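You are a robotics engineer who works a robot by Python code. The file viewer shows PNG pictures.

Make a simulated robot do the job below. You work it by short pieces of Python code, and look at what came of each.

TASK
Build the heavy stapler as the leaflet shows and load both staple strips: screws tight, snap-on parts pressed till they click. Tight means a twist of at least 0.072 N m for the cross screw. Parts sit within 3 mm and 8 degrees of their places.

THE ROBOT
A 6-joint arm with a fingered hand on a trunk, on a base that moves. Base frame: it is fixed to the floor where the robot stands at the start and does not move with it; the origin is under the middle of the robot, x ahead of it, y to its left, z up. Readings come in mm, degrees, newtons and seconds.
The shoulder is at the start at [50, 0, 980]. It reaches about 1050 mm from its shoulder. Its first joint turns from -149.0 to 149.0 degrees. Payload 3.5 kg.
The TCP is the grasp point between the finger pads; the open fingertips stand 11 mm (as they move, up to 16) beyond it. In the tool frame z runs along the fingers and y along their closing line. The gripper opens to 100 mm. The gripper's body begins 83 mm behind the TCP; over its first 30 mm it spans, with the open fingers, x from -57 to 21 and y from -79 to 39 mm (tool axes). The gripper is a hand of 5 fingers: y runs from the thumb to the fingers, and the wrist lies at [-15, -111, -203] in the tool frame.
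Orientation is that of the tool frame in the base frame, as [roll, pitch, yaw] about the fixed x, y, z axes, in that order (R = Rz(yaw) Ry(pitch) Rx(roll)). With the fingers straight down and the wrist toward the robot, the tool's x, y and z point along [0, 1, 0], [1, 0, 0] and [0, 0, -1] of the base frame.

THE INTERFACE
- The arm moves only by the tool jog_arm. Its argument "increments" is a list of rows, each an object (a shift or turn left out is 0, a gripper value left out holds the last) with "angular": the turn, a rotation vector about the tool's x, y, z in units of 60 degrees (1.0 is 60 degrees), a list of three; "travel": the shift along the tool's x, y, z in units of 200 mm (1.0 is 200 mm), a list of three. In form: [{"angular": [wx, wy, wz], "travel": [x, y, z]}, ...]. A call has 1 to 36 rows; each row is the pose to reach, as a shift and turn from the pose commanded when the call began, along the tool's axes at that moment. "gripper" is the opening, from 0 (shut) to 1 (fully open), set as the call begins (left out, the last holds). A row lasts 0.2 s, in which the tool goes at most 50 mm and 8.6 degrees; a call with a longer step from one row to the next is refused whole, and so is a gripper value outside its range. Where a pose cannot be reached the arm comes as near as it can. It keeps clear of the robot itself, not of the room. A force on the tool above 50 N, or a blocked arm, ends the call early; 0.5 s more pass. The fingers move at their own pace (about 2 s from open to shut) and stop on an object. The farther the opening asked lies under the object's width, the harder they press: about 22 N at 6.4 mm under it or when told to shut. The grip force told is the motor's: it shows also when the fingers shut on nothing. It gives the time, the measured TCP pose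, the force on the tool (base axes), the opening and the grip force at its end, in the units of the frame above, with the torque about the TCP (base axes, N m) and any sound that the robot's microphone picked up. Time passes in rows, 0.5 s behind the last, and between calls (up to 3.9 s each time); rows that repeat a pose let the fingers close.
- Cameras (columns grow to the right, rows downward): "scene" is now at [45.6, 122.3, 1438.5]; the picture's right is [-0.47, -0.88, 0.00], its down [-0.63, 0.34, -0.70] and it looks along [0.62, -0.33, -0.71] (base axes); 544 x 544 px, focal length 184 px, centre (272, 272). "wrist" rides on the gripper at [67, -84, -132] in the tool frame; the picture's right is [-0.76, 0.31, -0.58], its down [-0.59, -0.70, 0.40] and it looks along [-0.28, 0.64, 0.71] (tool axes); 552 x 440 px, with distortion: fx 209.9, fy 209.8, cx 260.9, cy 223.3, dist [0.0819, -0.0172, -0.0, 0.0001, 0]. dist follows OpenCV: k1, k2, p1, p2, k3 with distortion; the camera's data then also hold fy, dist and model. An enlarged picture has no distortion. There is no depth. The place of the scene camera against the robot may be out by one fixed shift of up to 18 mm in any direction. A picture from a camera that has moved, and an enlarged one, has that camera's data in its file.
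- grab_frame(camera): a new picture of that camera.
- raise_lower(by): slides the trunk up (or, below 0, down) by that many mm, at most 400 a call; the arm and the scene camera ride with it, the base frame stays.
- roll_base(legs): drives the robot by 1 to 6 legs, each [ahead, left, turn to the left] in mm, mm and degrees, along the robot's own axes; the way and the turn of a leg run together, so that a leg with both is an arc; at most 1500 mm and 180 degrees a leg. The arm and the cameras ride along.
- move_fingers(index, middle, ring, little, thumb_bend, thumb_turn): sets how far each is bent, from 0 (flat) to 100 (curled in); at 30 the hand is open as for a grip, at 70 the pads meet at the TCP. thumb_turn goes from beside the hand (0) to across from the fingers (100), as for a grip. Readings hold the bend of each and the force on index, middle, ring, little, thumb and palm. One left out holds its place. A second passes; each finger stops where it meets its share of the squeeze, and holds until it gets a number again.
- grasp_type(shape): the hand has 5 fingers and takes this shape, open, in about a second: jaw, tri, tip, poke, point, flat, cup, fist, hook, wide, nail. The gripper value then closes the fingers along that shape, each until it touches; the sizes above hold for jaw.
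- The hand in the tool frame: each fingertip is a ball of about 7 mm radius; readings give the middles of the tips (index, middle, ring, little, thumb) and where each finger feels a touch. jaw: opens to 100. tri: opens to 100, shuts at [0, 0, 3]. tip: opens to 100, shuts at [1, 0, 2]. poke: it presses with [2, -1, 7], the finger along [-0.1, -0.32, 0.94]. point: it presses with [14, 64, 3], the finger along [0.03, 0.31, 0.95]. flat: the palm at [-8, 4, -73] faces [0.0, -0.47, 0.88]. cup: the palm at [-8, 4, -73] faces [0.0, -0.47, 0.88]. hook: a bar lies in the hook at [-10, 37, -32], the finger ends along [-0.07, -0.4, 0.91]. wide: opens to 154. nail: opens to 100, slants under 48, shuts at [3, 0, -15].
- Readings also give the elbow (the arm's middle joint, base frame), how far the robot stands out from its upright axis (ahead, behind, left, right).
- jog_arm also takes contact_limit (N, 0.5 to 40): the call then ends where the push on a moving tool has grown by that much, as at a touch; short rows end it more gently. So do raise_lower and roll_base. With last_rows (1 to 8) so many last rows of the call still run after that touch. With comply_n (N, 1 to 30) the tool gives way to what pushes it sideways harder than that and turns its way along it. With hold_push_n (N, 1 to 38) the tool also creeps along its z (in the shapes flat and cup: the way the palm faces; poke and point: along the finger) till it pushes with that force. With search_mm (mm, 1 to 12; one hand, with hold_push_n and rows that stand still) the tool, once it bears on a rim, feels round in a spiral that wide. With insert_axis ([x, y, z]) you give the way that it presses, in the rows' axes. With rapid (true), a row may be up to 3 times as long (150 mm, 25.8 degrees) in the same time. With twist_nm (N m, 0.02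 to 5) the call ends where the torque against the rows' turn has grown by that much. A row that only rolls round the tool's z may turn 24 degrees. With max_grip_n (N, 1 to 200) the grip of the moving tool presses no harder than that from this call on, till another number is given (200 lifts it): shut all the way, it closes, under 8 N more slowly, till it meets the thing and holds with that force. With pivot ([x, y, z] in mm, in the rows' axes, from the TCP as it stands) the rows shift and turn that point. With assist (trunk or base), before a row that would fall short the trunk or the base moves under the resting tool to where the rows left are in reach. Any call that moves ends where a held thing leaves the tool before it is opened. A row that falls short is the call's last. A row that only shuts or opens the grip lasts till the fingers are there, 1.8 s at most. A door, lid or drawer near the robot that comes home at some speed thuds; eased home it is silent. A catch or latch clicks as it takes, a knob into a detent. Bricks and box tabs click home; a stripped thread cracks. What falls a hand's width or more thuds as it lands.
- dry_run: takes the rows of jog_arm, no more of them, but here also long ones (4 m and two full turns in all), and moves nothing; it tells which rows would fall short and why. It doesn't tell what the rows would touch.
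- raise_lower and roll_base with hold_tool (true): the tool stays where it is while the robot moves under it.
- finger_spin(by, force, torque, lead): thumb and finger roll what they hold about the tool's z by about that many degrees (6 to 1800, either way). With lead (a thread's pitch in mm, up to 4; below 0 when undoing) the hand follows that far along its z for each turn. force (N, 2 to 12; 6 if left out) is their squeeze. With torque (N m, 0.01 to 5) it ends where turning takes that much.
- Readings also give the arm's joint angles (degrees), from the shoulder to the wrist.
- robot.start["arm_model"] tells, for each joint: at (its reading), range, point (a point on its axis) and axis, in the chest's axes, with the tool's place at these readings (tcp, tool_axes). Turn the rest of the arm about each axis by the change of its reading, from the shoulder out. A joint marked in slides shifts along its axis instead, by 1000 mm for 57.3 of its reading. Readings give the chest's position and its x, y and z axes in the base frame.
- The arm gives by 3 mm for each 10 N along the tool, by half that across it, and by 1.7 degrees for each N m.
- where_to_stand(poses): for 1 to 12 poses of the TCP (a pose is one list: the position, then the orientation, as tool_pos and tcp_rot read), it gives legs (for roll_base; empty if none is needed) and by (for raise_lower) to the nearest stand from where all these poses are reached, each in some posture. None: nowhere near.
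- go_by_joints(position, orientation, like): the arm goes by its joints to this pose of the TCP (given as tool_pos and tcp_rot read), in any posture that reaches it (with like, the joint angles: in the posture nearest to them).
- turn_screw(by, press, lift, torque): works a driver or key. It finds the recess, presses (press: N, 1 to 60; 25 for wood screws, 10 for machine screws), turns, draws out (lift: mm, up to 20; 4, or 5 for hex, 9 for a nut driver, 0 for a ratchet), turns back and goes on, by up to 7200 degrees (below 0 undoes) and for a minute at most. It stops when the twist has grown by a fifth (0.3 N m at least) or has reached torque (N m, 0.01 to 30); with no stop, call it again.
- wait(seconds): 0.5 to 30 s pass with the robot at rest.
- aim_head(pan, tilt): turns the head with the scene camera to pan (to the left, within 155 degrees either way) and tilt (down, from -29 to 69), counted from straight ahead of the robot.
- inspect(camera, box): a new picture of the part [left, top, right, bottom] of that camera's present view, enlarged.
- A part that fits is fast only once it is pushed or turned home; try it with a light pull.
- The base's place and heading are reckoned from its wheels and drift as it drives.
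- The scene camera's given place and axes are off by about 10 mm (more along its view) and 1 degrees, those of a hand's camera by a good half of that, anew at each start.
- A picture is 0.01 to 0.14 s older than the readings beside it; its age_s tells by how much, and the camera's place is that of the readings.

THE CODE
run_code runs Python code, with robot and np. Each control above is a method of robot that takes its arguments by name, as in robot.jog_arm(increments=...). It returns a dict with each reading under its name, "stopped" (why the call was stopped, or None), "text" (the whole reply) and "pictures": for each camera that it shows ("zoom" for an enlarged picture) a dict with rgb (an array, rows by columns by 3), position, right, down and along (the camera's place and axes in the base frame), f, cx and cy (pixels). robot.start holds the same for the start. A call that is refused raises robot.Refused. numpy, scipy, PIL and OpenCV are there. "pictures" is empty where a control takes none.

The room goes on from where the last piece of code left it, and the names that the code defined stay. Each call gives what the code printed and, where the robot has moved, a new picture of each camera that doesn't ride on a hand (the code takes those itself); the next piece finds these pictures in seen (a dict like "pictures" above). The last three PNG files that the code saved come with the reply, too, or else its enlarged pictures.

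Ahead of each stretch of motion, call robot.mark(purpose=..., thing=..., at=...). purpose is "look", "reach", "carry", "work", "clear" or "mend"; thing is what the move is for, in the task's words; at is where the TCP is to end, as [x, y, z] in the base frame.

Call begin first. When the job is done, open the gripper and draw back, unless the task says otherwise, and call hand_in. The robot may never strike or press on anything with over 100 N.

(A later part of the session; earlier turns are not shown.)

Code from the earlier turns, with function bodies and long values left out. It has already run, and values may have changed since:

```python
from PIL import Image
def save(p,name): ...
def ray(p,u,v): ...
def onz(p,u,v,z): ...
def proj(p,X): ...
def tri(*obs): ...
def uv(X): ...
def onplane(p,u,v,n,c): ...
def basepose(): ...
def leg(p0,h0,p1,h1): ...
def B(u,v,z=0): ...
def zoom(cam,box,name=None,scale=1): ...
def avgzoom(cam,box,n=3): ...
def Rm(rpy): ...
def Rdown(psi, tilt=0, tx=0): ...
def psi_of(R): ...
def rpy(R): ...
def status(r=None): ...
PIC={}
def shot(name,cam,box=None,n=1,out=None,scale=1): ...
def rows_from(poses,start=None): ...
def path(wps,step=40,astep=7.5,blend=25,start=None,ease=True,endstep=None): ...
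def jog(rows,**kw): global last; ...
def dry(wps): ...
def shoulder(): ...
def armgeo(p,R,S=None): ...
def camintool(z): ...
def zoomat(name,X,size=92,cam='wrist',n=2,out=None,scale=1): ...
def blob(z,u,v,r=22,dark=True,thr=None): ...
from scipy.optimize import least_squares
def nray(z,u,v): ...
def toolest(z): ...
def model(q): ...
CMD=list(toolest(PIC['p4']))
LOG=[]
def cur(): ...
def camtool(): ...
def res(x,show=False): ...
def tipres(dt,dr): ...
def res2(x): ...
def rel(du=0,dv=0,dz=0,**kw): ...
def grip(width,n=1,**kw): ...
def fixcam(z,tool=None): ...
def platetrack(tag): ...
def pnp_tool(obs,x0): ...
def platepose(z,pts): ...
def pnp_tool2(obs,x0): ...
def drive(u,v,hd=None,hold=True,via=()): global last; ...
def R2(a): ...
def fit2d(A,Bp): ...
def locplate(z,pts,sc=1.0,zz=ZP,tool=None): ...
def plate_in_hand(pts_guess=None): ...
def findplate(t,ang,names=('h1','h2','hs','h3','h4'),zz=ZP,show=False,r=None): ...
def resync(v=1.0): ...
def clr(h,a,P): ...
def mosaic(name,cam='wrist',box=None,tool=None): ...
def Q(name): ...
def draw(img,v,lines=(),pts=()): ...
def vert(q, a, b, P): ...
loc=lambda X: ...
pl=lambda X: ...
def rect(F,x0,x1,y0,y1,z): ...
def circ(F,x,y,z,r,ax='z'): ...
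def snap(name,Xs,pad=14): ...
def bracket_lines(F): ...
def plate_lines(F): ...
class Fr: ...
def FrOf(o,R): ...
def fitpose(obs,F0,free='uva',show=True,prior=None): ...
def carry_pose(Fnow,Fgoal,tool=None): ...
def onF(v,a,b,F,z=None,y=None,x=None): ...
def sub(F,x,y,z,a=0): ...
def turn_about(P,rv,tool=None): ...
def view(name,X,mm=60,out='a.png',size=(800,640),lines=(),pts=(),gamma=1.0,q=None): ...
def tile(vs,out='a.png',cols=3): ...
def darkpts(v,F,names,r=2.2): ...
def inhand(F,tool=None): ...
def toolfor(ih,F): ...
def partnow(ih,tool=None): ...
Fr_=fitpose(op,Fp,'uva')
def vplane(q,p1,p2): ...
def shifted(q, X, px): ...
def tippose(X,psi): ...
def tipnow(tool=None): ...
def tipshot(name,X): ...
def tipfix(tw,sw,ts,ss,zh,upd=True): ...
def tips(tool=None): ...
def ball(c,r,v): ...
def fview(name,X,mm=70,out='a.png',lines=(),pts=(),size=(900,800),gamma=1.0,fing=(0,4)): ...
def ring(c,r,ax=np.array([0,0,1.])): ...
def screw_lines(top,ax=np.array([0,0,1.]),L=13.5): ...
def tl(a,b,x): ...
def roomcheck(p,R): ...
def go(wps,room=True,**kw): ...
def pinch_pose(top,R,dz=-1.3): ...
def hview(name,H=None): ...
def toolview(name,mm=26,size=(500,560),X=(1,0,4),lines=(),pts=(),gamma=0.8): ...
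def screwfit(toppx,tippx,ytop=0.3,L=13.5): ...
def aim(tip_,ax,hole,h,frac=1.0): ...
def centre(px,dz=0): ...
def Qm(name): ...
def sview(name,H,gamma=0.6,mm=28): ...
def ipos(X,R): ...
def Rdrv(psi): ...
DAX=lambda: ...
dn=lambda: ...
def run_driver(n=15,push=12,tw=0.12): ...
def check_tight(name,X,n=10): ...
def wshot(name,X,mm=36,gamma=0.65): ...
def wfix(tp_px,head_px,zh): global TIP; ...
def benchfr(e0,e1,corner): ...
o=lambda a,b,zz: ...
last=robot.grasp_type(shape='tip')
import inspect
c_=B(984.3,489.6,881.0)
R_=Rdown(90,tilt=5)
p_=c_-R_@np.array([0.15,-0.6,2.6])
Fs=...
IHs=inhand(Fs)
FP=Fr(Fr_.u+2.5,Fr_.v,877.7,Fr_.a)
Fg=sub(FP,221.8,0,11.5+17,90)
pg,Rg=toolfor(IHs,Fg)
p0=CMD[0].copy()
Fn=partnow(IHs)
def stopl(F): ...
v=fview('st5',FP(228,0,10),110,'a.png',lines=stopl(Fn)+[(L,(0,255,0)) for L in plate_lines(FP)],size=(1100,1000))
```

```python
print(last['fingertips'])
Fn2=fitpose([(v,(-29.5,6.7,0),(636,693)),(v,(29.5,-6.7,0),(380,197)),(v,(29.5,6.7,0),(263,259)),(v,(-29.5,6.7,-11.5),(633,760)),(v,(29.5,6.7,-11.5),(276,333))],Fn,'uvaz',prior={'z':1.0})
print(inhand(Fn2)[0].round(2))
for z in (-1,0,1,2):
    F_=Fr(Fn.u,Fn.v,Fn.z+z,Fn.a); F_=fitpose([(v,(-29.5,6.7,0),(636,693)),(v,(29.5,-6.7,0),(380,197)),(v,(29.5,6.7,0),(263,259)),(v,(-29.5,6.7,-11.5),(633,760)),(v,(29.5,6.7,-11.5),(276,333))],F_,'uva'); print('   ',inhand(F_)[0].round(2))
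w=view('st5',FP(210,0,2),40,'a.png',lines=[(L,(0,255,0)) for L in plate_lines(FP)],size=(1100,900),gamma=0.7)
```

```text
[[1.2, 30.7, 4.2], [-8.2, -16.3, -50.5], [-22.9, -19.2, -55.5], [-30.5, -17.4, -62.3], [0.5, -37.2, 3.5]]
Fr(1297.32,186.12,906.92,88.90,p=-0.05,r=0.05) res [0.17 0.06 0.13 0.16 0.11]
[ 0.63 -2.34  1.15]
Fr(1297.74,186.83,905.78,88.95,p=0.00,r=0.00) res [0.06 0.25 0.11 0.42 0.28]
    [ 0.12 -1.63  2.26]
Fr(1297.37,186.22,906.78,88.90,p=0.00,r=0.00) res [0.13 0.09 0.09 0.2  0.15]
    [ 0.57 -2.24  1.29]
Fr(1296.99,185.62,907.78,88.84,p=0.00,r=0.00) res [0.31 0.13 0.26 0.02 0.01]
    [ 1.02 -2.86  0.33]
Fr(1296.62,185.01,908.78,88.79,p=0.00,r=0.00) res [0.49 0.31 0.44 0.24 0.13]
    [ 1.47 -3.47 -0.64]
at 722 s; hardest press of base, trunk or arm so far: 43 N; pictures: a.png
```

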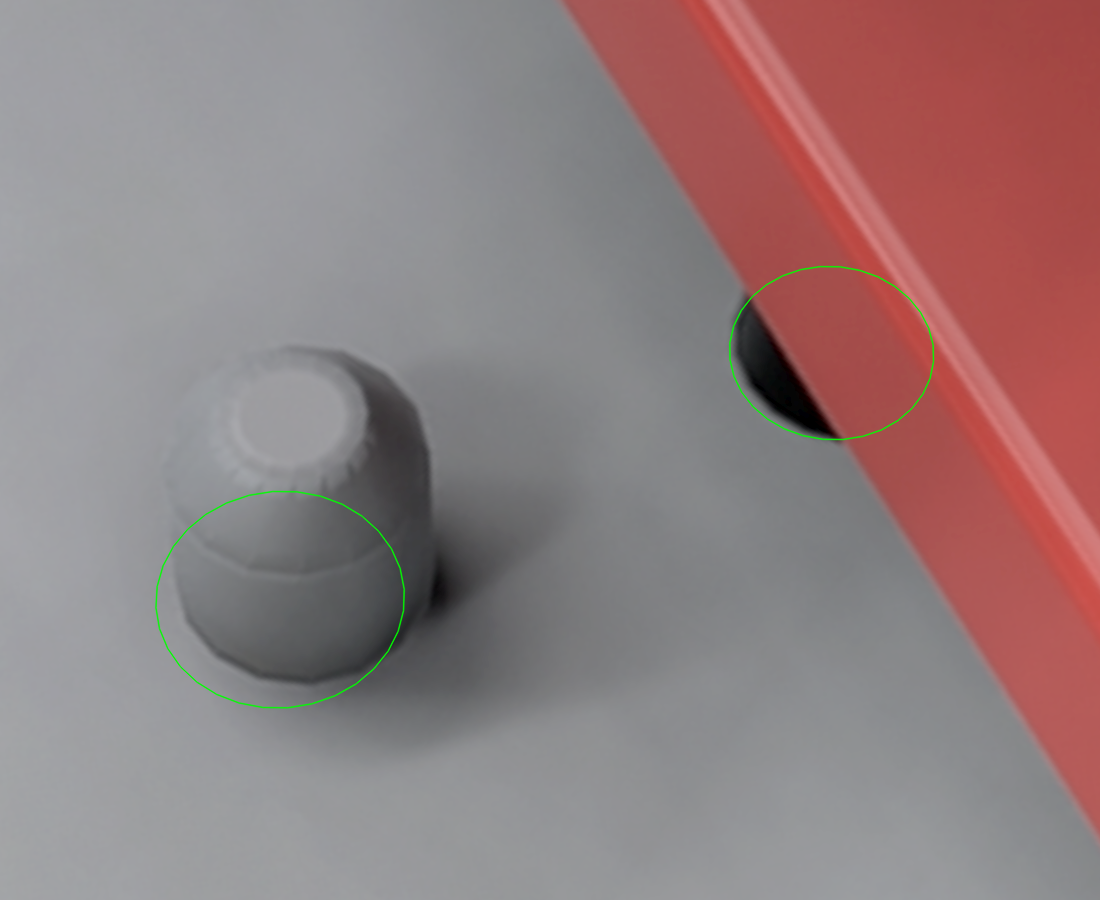

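```python
def fitcirc(P,r=None):
    P=np.array(P)[:,:2]
    if r is None: o=least_squares(lambda x:np.linalg.norm(P-x[:2],axis=1)-x[2],np.r_[P.mean(0),4.]); return o.x,o.fun
    return None
Ph=[onF(w,a,b,FP,z=-0.5) for a,b in [(748,292),(736,320),(736,350),(750,385),(790,422),(841,440)]]
o=least_squares(lambda x:np.linalg.norm(np.array(Ph)[:,:2]-x,axis=1)-3.8,[222,0.]); print('hole',o.x,o.fun.round(2))
Pp=[onF(w,a,b,FP,z=-0.5) for a,b in [(175,570),(187,620),(222,662),(270,681),(320,683),(372,664),(415,625),(434,575)]]
print('peg',fitcirc(Pp))
print(onF(v,497,290,FP,z=1.5),onF(v,150,389,FP,z=-0.5),onF(v,8,461,FP,z=-0.5),onF(v,640,990,FP,z=-0.5),onF(v,1090,672,FP,z=-0.5))
view('st5',FP(235,0,0),125,'a.png',size=(1100,1000),gamma=0.8);
```

```text
hole [222.23   0.42] [ 0.22  0.07 -0.08 -0.15 -0.05  0.28]
peg (array([200.38,   0.93,   4.71]), array([-0.02, -0.03,  0.06,  0.01,  0.01, -0.05, -0.03,  0.05]))
[243.48  31.77   1.5 ] [204.96  43.93  -0.5 ] [187.7   44.27  -0.5 ] [207.27 -42.69  -0.5 ] [263.94 -42.89  -0.5 ]
at 722 s; hardest press of base, trunk or arm so far: 43 N; pictures: a.png
```

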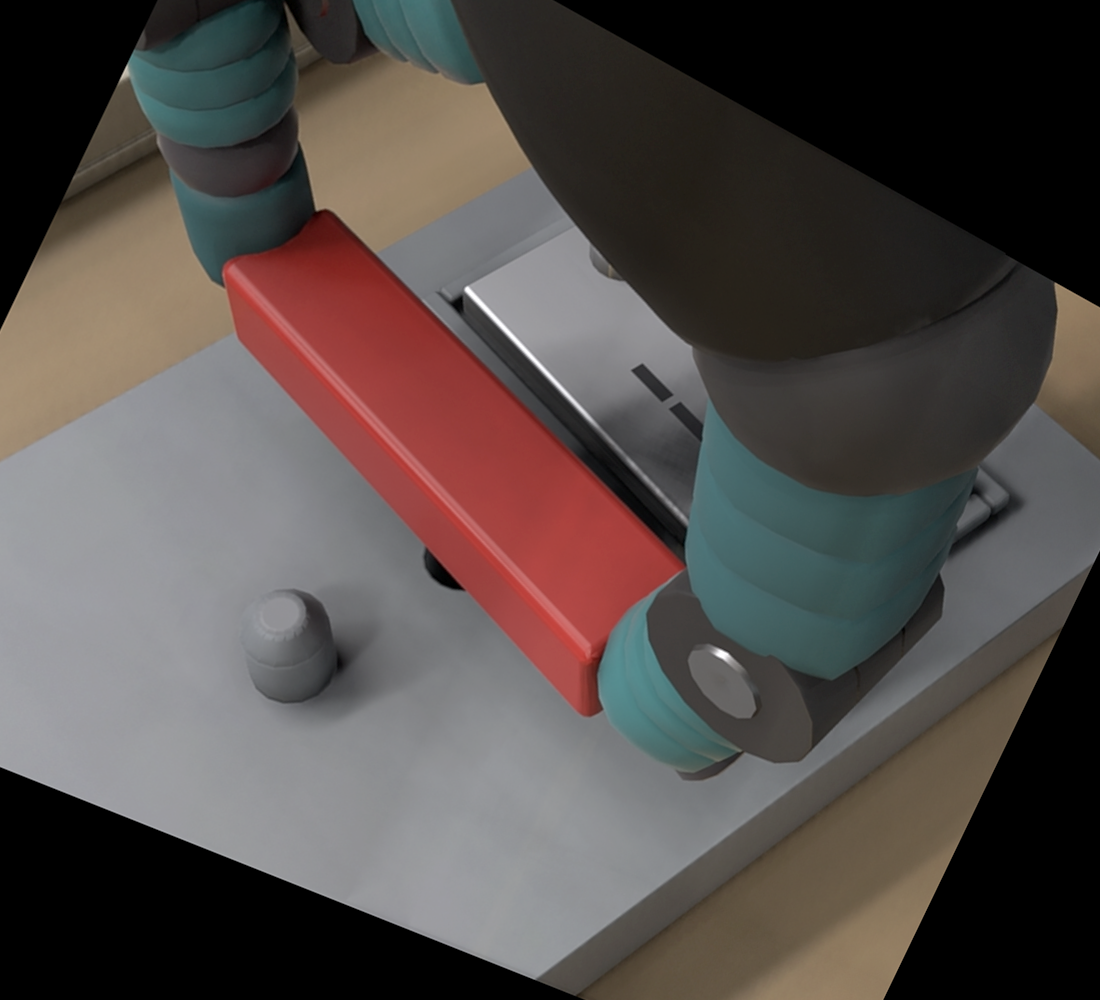

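```python
FP=sub(FP,0.6,0.7,0)
IHs=(np.array([0.7,-2.5,0.9]),inhand(Fn2)[1])
Fg=sub(FP,221.8,0,11.5+9,90); pg,Rg=toolfor(IHs,Fg)
Fg2=sub(FP,221.8,0,11.5-0.5,90); pg2,_=toolfor(IHs,Fg2); print(uv(pg),uv(pg2))
robot.mark(purpose='carry',thing='red paper stop',at=[float(x) for x in pg2])
go([(pg,Rg),(pg2,Rg)],step=3,blend=2,contact_limit=3)
snap('st6',[FP(190,0,0),FP(275,35,0),FP(275,-35,0),FP(222,40,30),FP(222,-40,30)])
Fn=partnow(IHs,PIC['st6']['tool']); print(Fn, last['fingertips'])
v=fview('st6',FP(222,0,5),100,'a.png',lines=stopl(sub(FP,221.8,0,11.5,90))+[(L,(0,255,0)) for L in plate_lines(FP)],size=(1100,1000))
```

```text
[1299.32  190.37  899.04] [1299.32  190.37  889.54]
t 724.5 uv [1299.08  189.09  889.2 ] psi 88.9 zaxis [ -5.1   0.3 -57.1] F [ 1.57 -0.55  2.7 ] T [ 18. -24. -20.] w 54.3 gf 7.9 ff [9.9, 0.0, 0.0, 0.0, 9.7, 0.1] J [15.3, 80.7, 0.0, 15.3, 36.8, -68.3, -68.1] stop None {}
   cmd [1299.32  190.37  889.54] meas-cmd [ 0.41 -0.57 -0.18] [0.16 0.06 0.24]
Fr(1298.91,187.31,888.51,88.83,p=-0.16,r=0.06) [[1.2, 30.7, 4.2], [-8.2, -16.3, -50.5], [-22.9, -19.2, -55.5], [-30.5, -17.4, -62.3], [-0.5, -38.4, 3.1]]
at 724 s; hardest press of base, trunk or arm so far: 43 N; pictures: scene, a.png
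```

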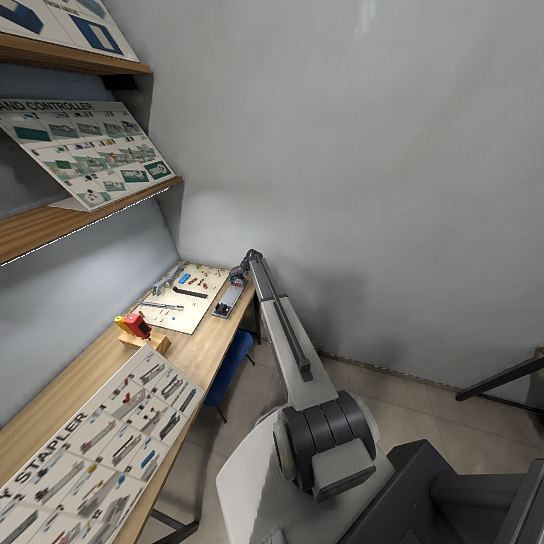

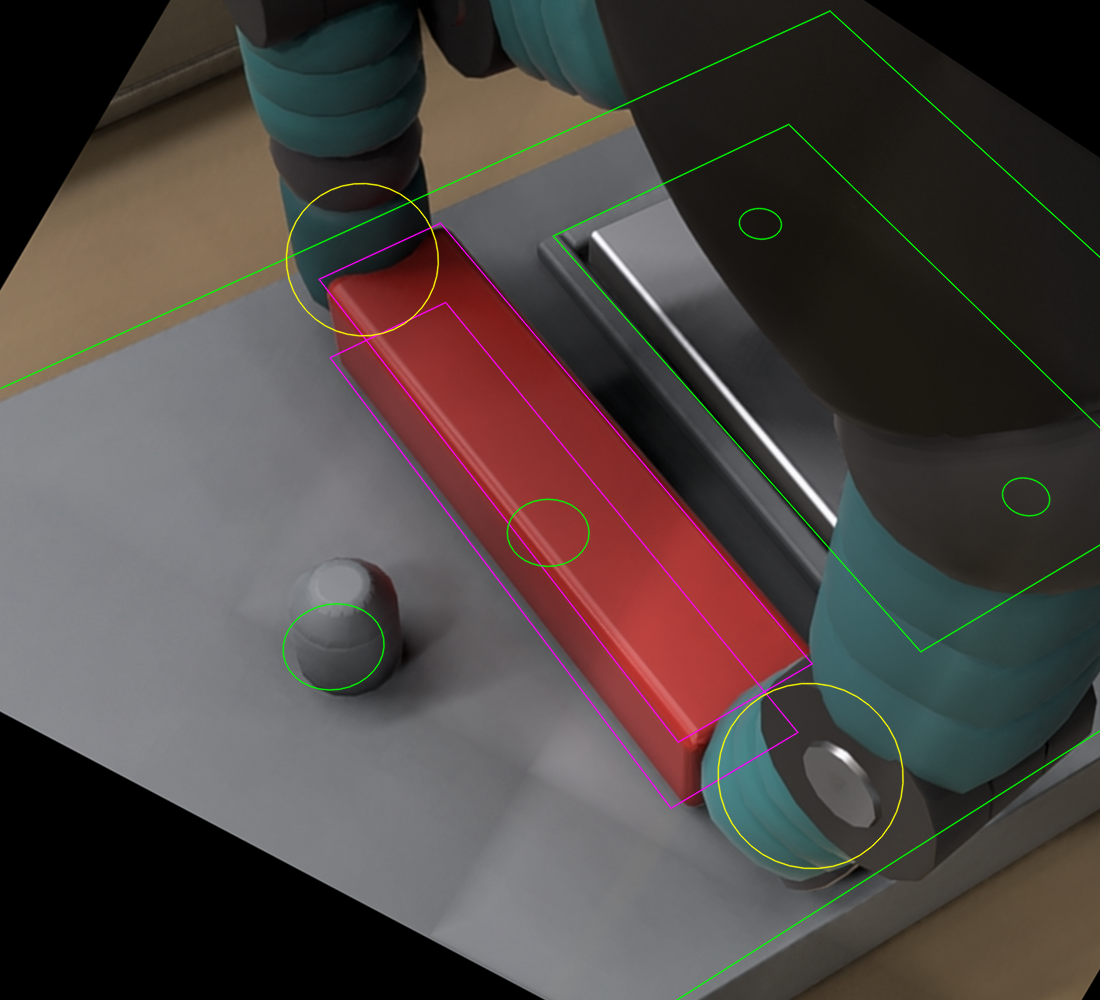

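```python
robot.mark(purpose='clear',thing='red paper stop',at=[float(x) for x in CMD[0]+[0,0,20]])
grip(72,2,max_grip_n=200)
Rk=CMD[1].copy(); top=FP(222.3,-0.5,12.3); PK=np.array([2,-1,7.])
pk=top-Rk@PK
go([(CMD[0]+[0,0,12],Rk),(pk+[0,0,12],Rk)],step=12,blend=5)
last=robot.grasp_type(shape='poke'); status(); print(last['fingertips'])
snap('st7',[FP(190,0,0),FP(275,35,0),FP(275,-35,0),FP(222,40,30),FP(222,-40,30)])
v=fview('st7',FP(222,0,8),100,'a.png',lines=stopl(sub(FP,221.8,0,11.5,90))+[(L,(0,255,0)) for L in plate_lines(FP)],size=(1100,1000),fing=(0,))
```

```text
t 727.1 uv [1300.22  189.73  908.8 ] psi 88.9 zaxis [ -5.1   0.2 -57.1] F [ 0.19 -0.74 -0.1 ] T [  0.   0. -10.] w 72.9 gf 0.0 ff [0.0, 0.0, 0.0, 0.0, 0.0, 0.0] J [15.4, 82.2, 0.0, 15.1, 36.5, -69.6, -67.3] stop None {}
   cmd [1301.33  188.63  908.89] meas-cmd [-1.05  1.22  0.33] [0.1  0.11 0.3 ]
t 728.7 uv [1300.15  189.67  908.7 ] psi 88.9 zaxis [ -5.2   0.3 -57.1] F [0.02 0.14 0.4 ] T [-4. 22.  0.] w 0.0 gf 0.1 ff [0.1, 0.0, 0.1, 0.0, 0.0, 0.0] J [15.5, 82.2, 0.0, 15.1, 36.5, -69.6, -67.3] stop None {}
[[3.3, 7.0, 2.7], [-9.8, -9.1, -24.7], [-24.6, -15.4, -37.1], [-35.8, -13.6, -42.1], [10.7, -0.2, -36.1]]
at 729 s; hardest press of base, trunk or arm so far: 43 N; pictures: scene, a.png
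```

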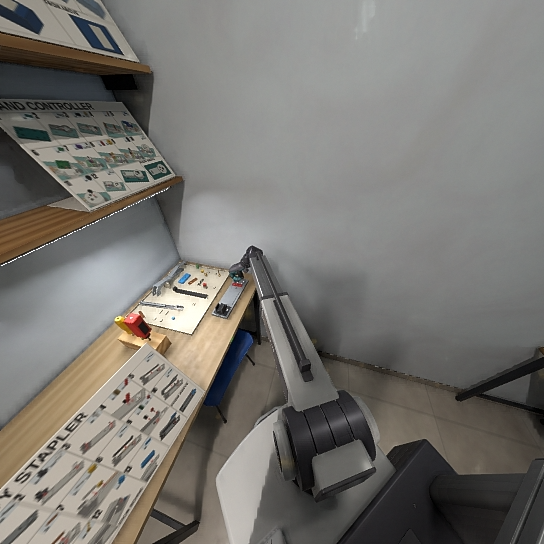

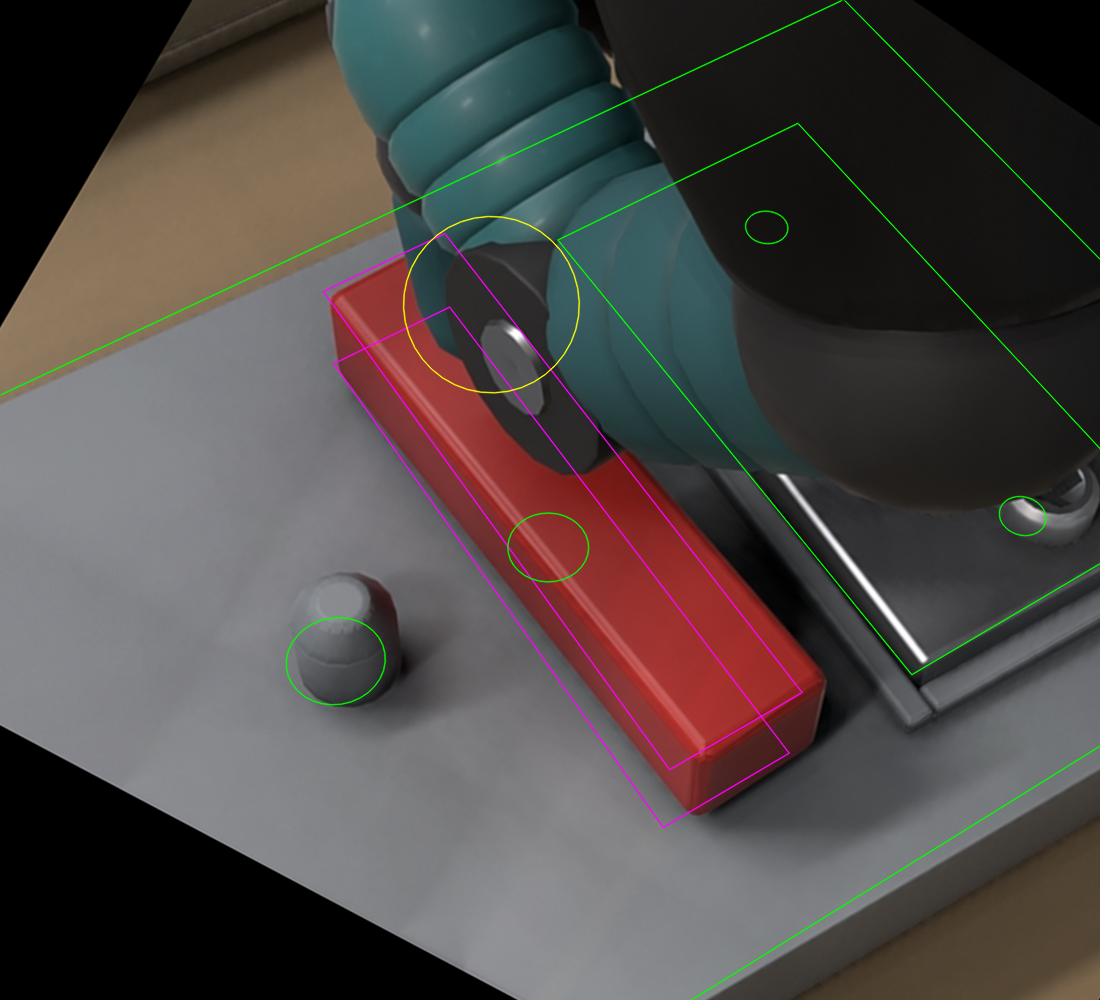

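```python
Fst=fitpose([(v,(-29.5,6.7,0),(703,759)),(v,(-29.5,-6.7,0),(828,679)),(v,(29.5,6.7,0),(329,298)),(v,(-29.5,6.7,-11.5),(697,819))],sub(FP,221.8,0,11.5,90),'uvaz',prior={'z':1.0}); print(FP.inv(Fst(0,0,0)))
def snd(r): 
    t=r['text']; i=t.find('sound'); return {k:r[k] for k in r if k not in ('text','pictures') and ('soun' in k or 'mic' in k or 'hear' in k)}, t[-200:]
tip=np.array([3,4,2.7]); c_=FP(222.5,0,12.3+7); pk=c_-Rk@tip
robot.mark(purpose='work',thing='red paper stop',at=[float(x) for x in pk])
r=go([(pk+[0,0,3],Rk),(pk-[0,0,12],Rk)],step=4,blend=2,contact_limit=22); print(r['text']); print(last['fingertips'])
```

```text
Fr(1300.05,187.53,888.77,91.28,p=0.00,r=0.00) res [0.11 0.16 0.01 0.17]
[223.37  -0.32  11.07]
t 730.7 uv [1301.28  185.11  896.8 ] psi 88.3 zaxis [ -4.9   0.5 -57.1] F [ 1.28  4.54 18.8 ] T [138. 132. -30.] w 0.0 gf 0.1 ff [18.6, 0.0, 0.0, 0.1, 0.0, 0.0] J [15.8, 81.1, 0.0, 15.2, 36.8, -68.4, -67.8] stop None {'heard': 'snap'}
   cmd [1302.32  183.79  887.42] meas-cmd [-0.48  1.58  8.8 ] [ 0.36 -0.08 -0.39]
time_s: 730.7
tool_pos: [1141.1, -652.3, 896.8]
tcp_rot: [179.6, -4.9, 140.5]
ft_force: [3.8, 2.8, 18.8]
wrist_torque: [0.19, 0.02, -0.03]
grip_width: 0.0
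gripper_force: 0.1
shape: poke
bend: [73.0, 91.0, 94.0, 95.0, 100.0, 100.0]
finger forces: [18.6, 0.0, 0.0, 0.1, 0.0, 0.0]
fingertips: [[2.9, 0.7, 0.1], [-9.0, -10.5, -32.6], [-24.2, -16.7, -41.0], [-35.1, -15.7, -48.6], [7.0, -2.8, -38.9]]
touch: [[5.1, 5.6, 8.1], -, -, -, -]
joint angles: [15.8, 81.1, 0.0, 15.2, 36.8, -68.4, -67.8]
elbow: [1000.0, -743.8, 1109.4]
joints allow a turn about the tool's z of: [150.0, -30.0]
trunk travel left (down, up): [-706.0, 4.0]
robot x, y, heading: [319.4, -648.5, 6.8]
stands out: [879.0, 335.0, 310.0, 318.0]
chest position: [318.9, -651.2, 1211.8]
chest axes: [[0.9931, 0.1171, 0.0015], [-0.1171, 0.9931, -0.0006], [-0.0015, 0.0004, 1.0]]
head pan, tilt: [-30.1, 42.0]
heard: snap
hardest press of base, trunk or arm so far: 43 N
[[2.9, 0.7, 0.1], [-9.0, -10.5, -32.6], [-24.2, -16.7, -41.0], [-35.1, -15.7, -48.6], [7.0, -2.8, -38.9]]
at 731 s; hardest press of base, trunk or arm so far: 43 N; pictures: scene
```

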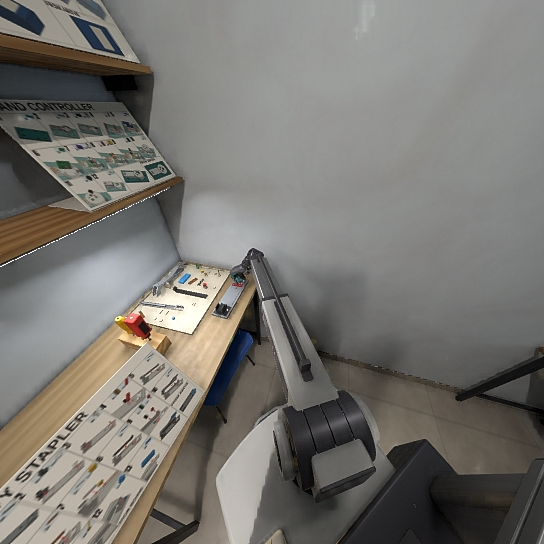

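```python
seenb={}
for k,z in PIC.items():
    b=z.get('base')
    if b is not None:
        key=(round(uv(np.r_[b[:2],0])[0]/10)*10,round(uv(np.r_[b[:2],0])[1]/10)*10,round(b[2]+37.85)); seenb.setdefault(key,[]).append(k)
for k,x in seenb.items(): print(k,x[:6],len(x))
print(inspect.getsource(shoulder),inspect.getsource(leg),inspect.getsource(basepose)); print(robot.start['arm_model'])
z=PIC['M2']; print(z['rgb'].shape, z['cam']); im=Image.fromarray(z['rgb']); im.thumbnail((1500,1500)); im.save('a.png')
z=PIC['M1']; print(z['rgb'].shape, z['cam']); im=Image.fromarray(z['rgb']); im.thumbnail((1500,1500)); im.save('b.png')
```

```text
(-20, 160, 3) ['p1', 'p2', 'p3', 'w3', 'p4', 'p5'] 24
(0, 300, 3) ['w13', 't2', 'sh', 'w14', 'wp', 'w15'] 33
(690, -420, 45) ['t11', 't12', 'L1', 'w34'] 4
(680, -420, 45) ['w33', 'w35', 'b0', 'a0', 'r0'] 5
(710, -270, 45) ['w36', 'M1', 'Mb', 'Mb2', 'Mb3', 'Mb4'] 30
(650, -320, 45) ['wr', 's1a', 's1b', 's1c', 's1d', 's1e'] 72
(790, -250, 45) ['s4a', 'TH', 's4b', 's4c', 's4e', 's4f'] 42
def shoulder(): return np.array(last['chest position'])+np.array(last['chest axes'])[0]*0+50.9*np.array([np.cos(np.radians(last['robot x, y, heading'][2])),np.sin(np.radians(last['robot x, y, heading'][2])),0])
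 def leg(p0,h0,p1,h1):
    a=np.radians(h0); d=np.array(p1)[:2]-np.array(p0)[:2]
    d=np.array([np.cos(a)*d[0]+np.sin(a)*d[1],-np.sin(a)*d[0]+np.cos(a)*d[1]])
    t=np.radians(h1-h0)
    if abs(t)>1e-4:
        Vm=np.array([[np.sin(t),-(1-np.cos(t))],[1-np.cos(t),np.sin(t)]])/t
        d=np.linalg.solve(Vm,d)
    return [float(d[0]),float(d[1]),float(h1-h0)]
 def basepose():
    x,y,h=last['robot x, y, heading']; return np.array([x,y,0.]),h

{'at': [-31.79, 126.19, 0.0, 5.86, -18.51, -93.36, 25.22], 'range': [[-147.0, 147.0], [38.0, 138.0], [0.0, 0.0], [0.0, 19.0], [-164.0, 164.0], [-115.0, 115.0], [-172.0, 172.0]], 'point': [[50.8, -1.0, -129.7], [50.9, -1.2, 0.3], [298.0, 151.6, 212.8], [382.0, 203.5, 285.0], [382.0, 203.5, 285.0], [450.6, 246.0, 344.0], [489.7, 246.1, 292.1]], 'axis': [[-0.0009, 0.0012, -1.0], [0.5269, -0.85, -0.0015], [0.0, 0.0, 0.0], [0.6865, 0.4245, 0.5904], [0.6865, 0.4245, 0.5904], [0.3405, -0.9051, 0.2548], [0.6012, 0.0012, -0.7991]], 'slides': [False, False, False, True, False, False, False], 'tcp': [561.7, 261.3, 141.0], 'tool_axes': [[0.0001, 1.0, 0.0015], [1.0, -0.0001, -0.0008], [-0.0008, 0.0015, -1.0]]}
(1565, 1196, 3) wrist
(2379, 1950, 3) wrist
at 731 s; hardest press of base, trunk or arm so far: 43 N; pictures: a.png, b.png
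```

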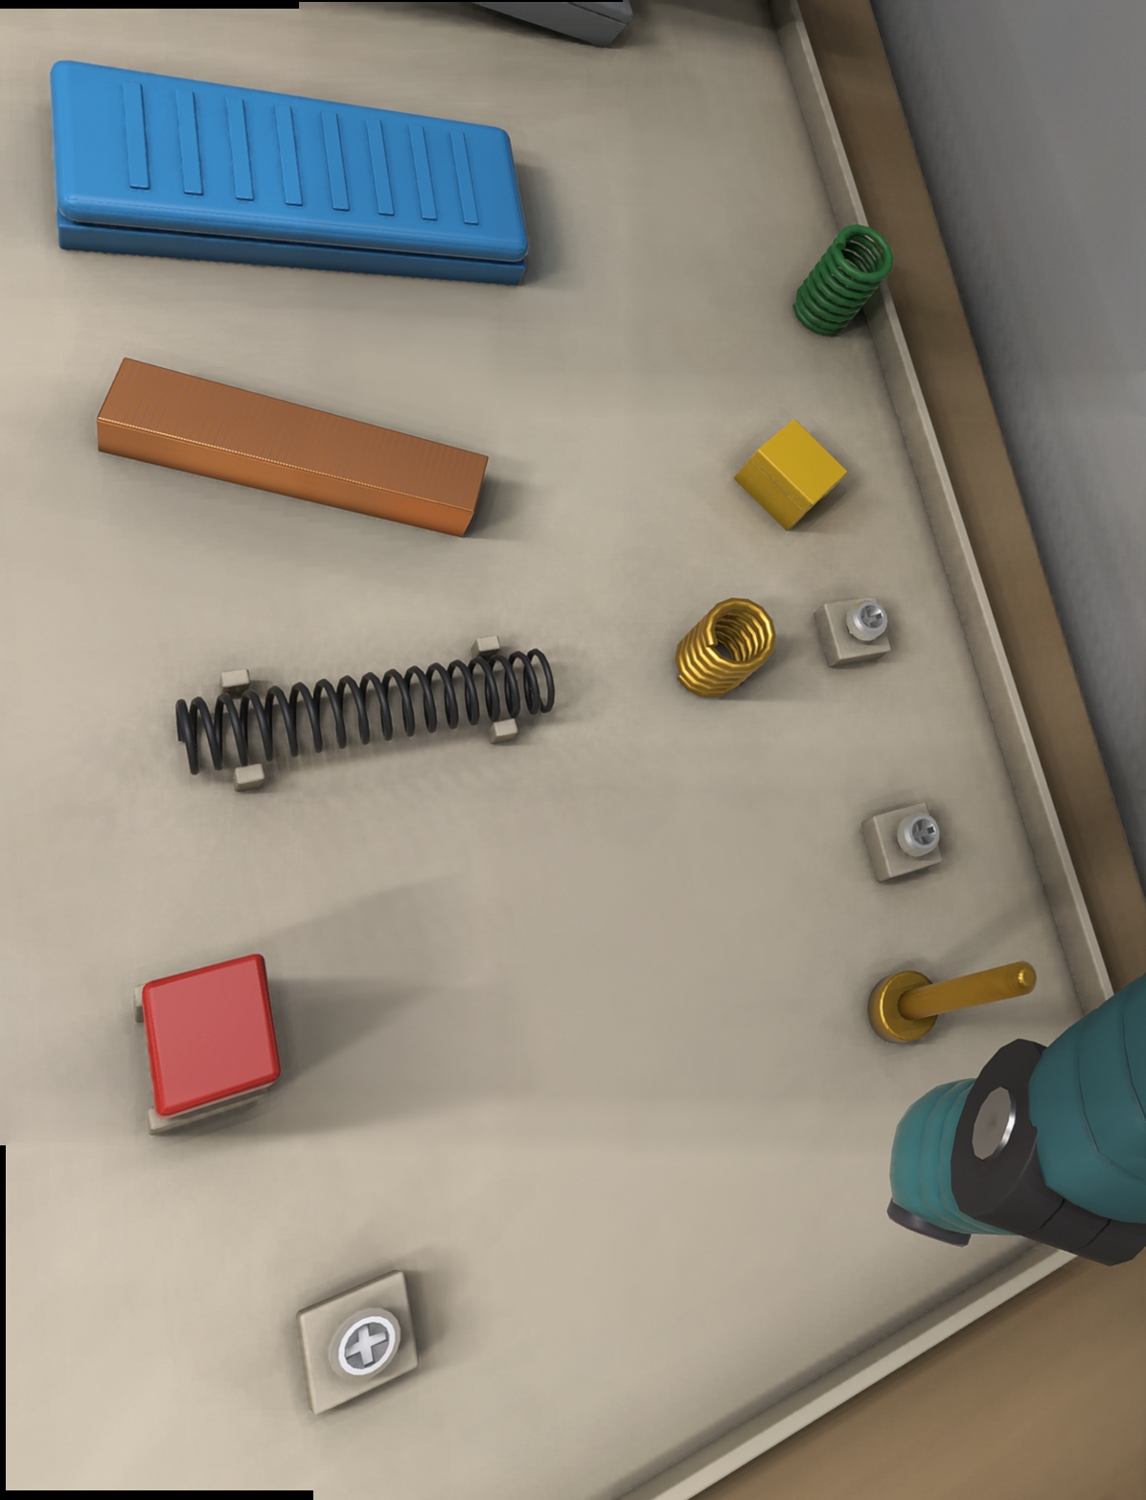

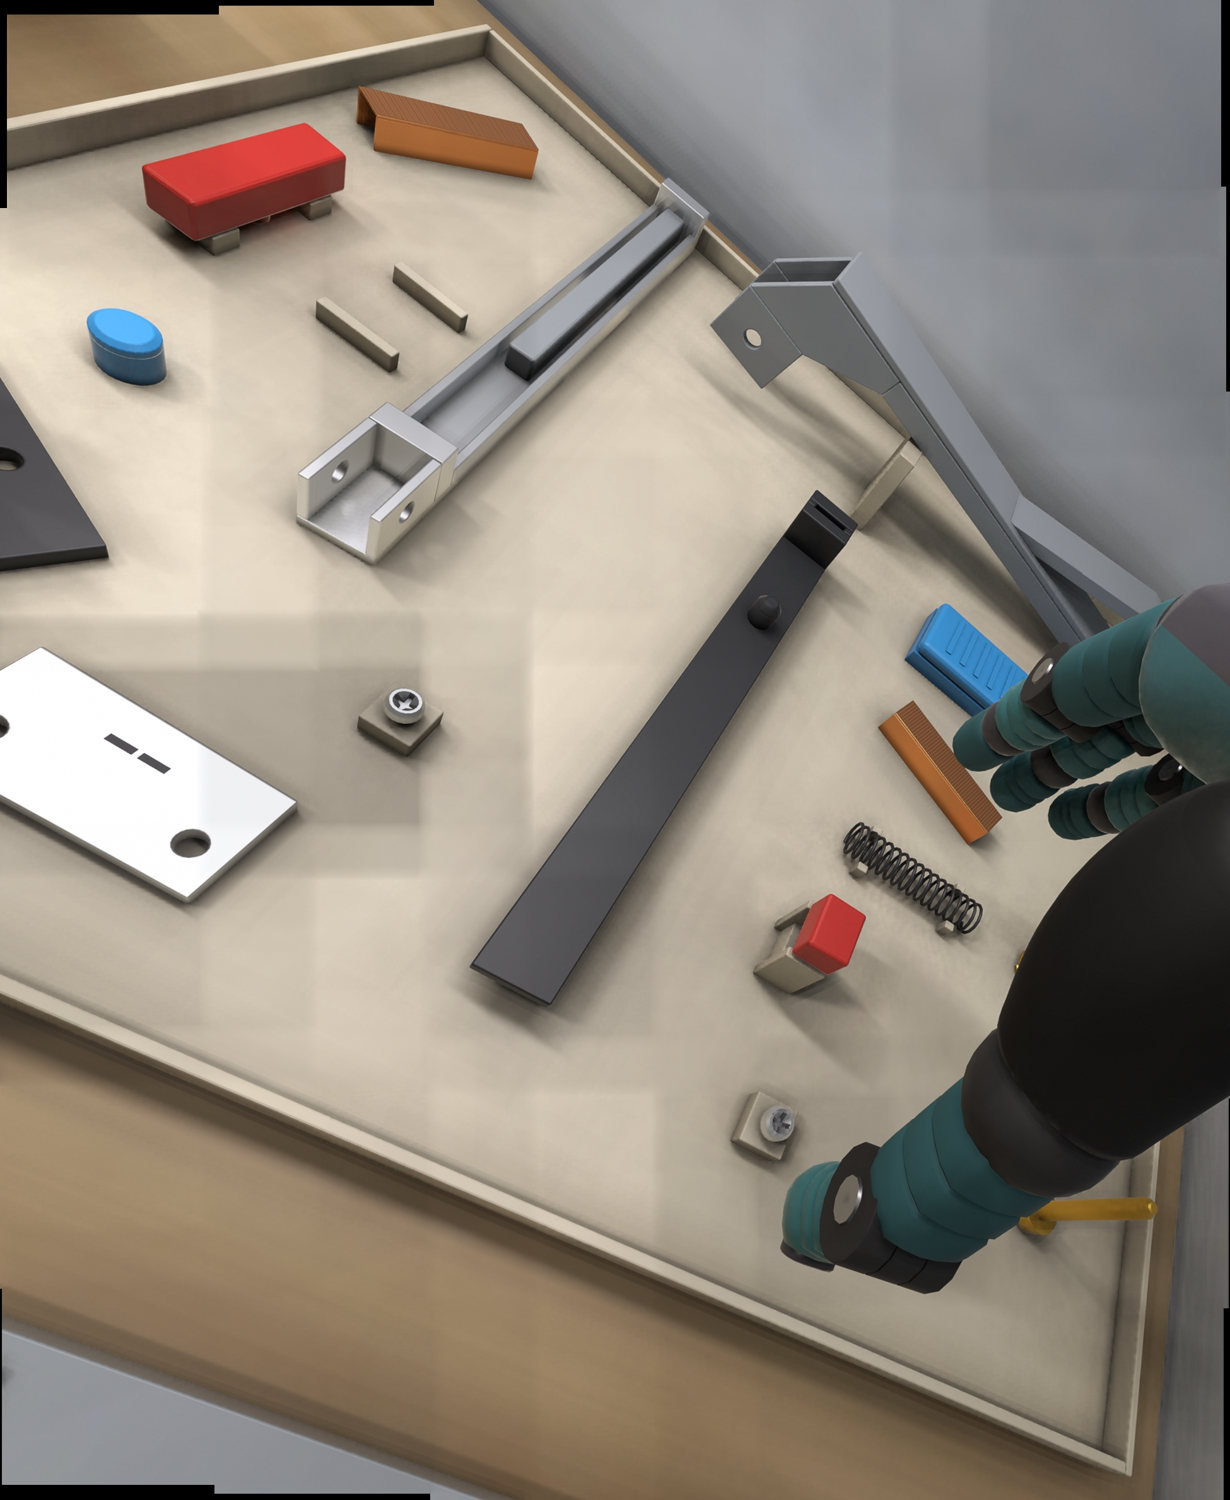

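```python
resync(1.0); CMD[0]=CMD[0].copy()
# the commanded pose was deeper than the measured one: start from the true command
CMD[0]=LOG[-1][0].copy(); CMD[1]=LOG[-1][1].copy()
R_=Rdown(90)
robot.mark(purpose='reach',thing='brass spring',at=[float(x) for x in B(1338,419,884.5)])
go([(CMD[0]+[0,0,40],CMD[1]),(B(1316,285,965),R_)],step=38)
last=robot.grasp_type(shape='tip')
drive(790,-242,44.6,hold=True)
go([(B(1338,419,925),R_)],step=38,gripper=0.36)
snap('bs1',[B(1338,419,866),B(1338,419,890),B(1365,460,866),B(1320,400,866),B(1372,420,873)],pad=20)
S0=B(1338,419,866.5)
v=fview('bs1',S0+[0,0,10],70,'a.png',lines=[ring(S0,7.75),ring(S0+[0,0,20.5],7.75)],size=(1000,900))
```

```text
t 732.2 uv [1314.51  286.57  965.3 ] psi 89.7 zaxis [ -0.   -0.1 -57.3] F [-0.98  0.12  0.5 ] T [-6.  8. 10.] w 0.0 gf 0.0 ff [0.0, 0.1, 0.0, 0.0, 0.0, 0.0] J [9.2, 86.9, 0.0, 17.8, 32.0, -66.9, -61.8] stop None {}
   cmd [1315.83  285.96  965.22] meas-cmd [-0.28  1.61  0.37] [-0.07  0.05 -0.35]
t 737.2 uv [1314.59  284.35  965.3 ] psi 89.5 zaxis [  0.    0.  -57.3] F [ 0.65 -0.51 -0.7 ] T [ -4.  22. -30.] w 99.9 gf 0.1 ff [0.1, 0.1, 0.1, 0.0, 0.0, 0.1] J [7.2, 86.2, 0.0, 8.8, 31.7, -65.2, -60.5] stop None {}
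   base [ 789.95 -243.9 ] 44.2
t 739.5 uv [1337.69  420.2   924.6 ] psi 90.1 zaxis [ -0.1  -0.3 -57.3] F [ 0.11 -0.3  -1.  ] T [-13. -48.  10.] w 35.0 gf 0.2 ff [0.1, 0.0, 0.0, 0.0, 0.0, 0.0] J [0.0, 83.6, 0.0, 15.2, 29.7, -59.8, -55.3] stop None {}
   cmd [1338.52  419.32  924.77] meas-cmd [ 0.87  0.53 -0.38] [-0.28  0.13  0.06]
at 740 s; hardest press of base, trunk or arm so far: 43 N; pictures: scene, a.png
```

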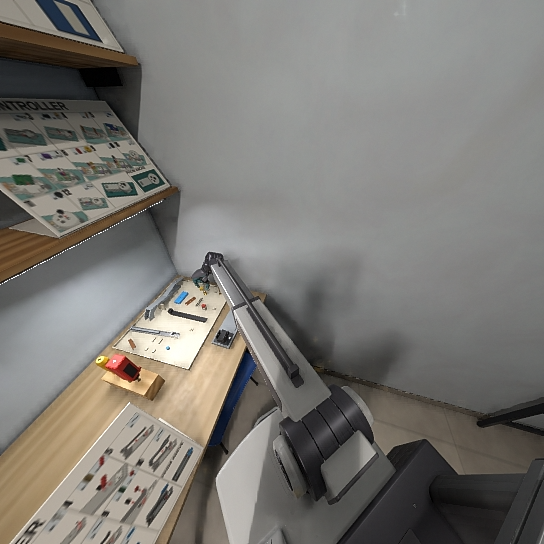

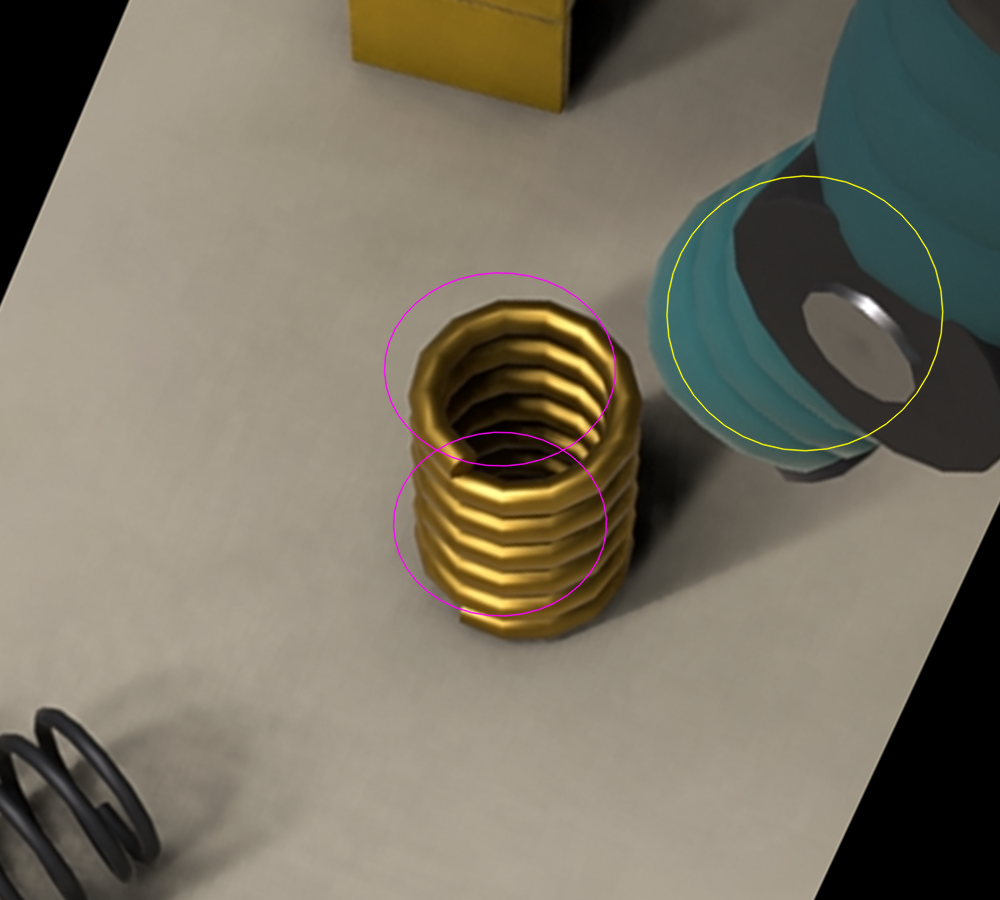

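```python
Sb=onz(v,525,545,867.3); print(uv(Sb),vert(v,525,407,Sb))
Sb[2]=866.5
tp=last['fingertips']; print(tp)
p_=Sb+[0,0,15.0]-R_@np.array([0.7,-0.3,3.0])
go([(p_+[0,0,22],R_),(p_,R_)],step=15,blend=8,contact_limit=3)
snap('bs2',[Sb,Sb+[0,0,25],Sb+B(0,30,15),Sb+B(0,-30,15)],pad=20)
v=fview('bs2',Sb+[0,0,12],70,'a.png',lines=[ring(Sb+[0,0,0.8],7.75),ring(Sb+[0,0,19.5],7.75)],size=(1000,900))
```

```text
[1337.96  416.03  867.3 ] (np.float64(885.7708338163334), np.float64(0.12841056325448047))
[[-0.5, 25.1, 3.9], [-8.8, -11.8, -31.7], [-24.2, -16.7, -41.0], [-33.5, -16.8, -48.7], [-0.2, -25.9, 2.7]]
t 741.5 uv [1336.7   416.27  884.7 ] psi 90.1 zaxis [ -0.2   0.2 -57.3] F [0.54 0.29 0.7 ] T [18. 26. 10.] w 34.7 gf 0.1 ff [0.0, 0.1, 0.0, 0.0, 0.1, 0.1] J [0.2, 80.5, 0.0, 15.3, 31.3, -57.0, -57.6] stop None {}
   cmd [1338.11  416.3   884.54] meas-cmd [-1.41 -0.07  0.11] [0.15 0.17 0.11]
at 742 s; hardest press of base, trunk or arm so far: 43 N; pictures: scene, a.png
```

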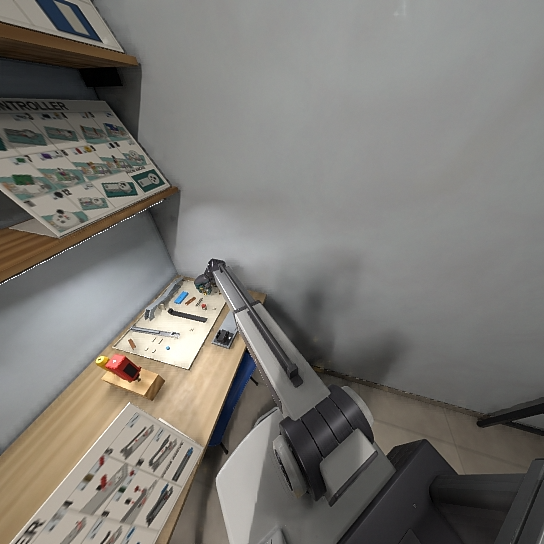

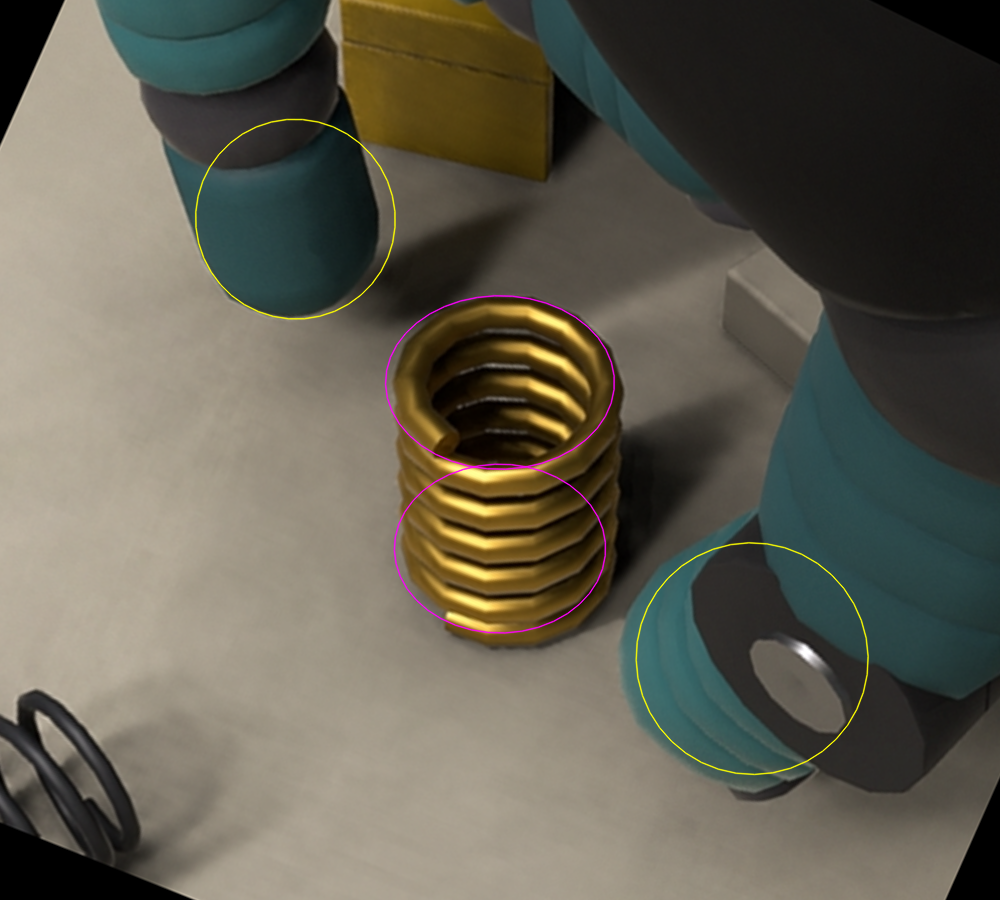

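```python
grip(0,4,max_grip_n=8); status(); print(last['fingertips'],last['touch'])
snap('bs3',[Sb,Sb+[0,0,25],Sb+B(0,30,15),Sb+B(0,-30,15)],pad=20)
v=fview('bs3',Sb+[0,0,12],60,'a.png',lines=[ring(Sb+[0,0,0.8],7.75),ring(Sb+[0,0,19.5],7.75)],size=(1000,900))
```

```text
t 744.0 uv [1336.62  416.2   885.  ] psi 90.1 zaxis [ -0.1   0.2 -57.3] F [-0.11  0.3   0.2 ] T [-12.  16.  20.] w 15.9 gf 8.0 ff [7.4, 0.0, 0.1, 0.0, 7.3, 0.1] J [0.2, 80.5, 0.0, 15.3, 31.3, -57.0, -57.6] stop None {}
[[0.8, 15.3, 3.3], [-7.9, -16.0, -45.8], [-23.2, -20.5, -52.6], [-32.0, -16.5, -62.1], [-0.8, -9.8, 2.4]] [[1.5, 10.8, 2.4], None, None, None, [-0.9, -3.8, 2.9]]
at 744 s; hardest press of base, trunk or arm so far: 43 N; pictures: scene, a.png
```

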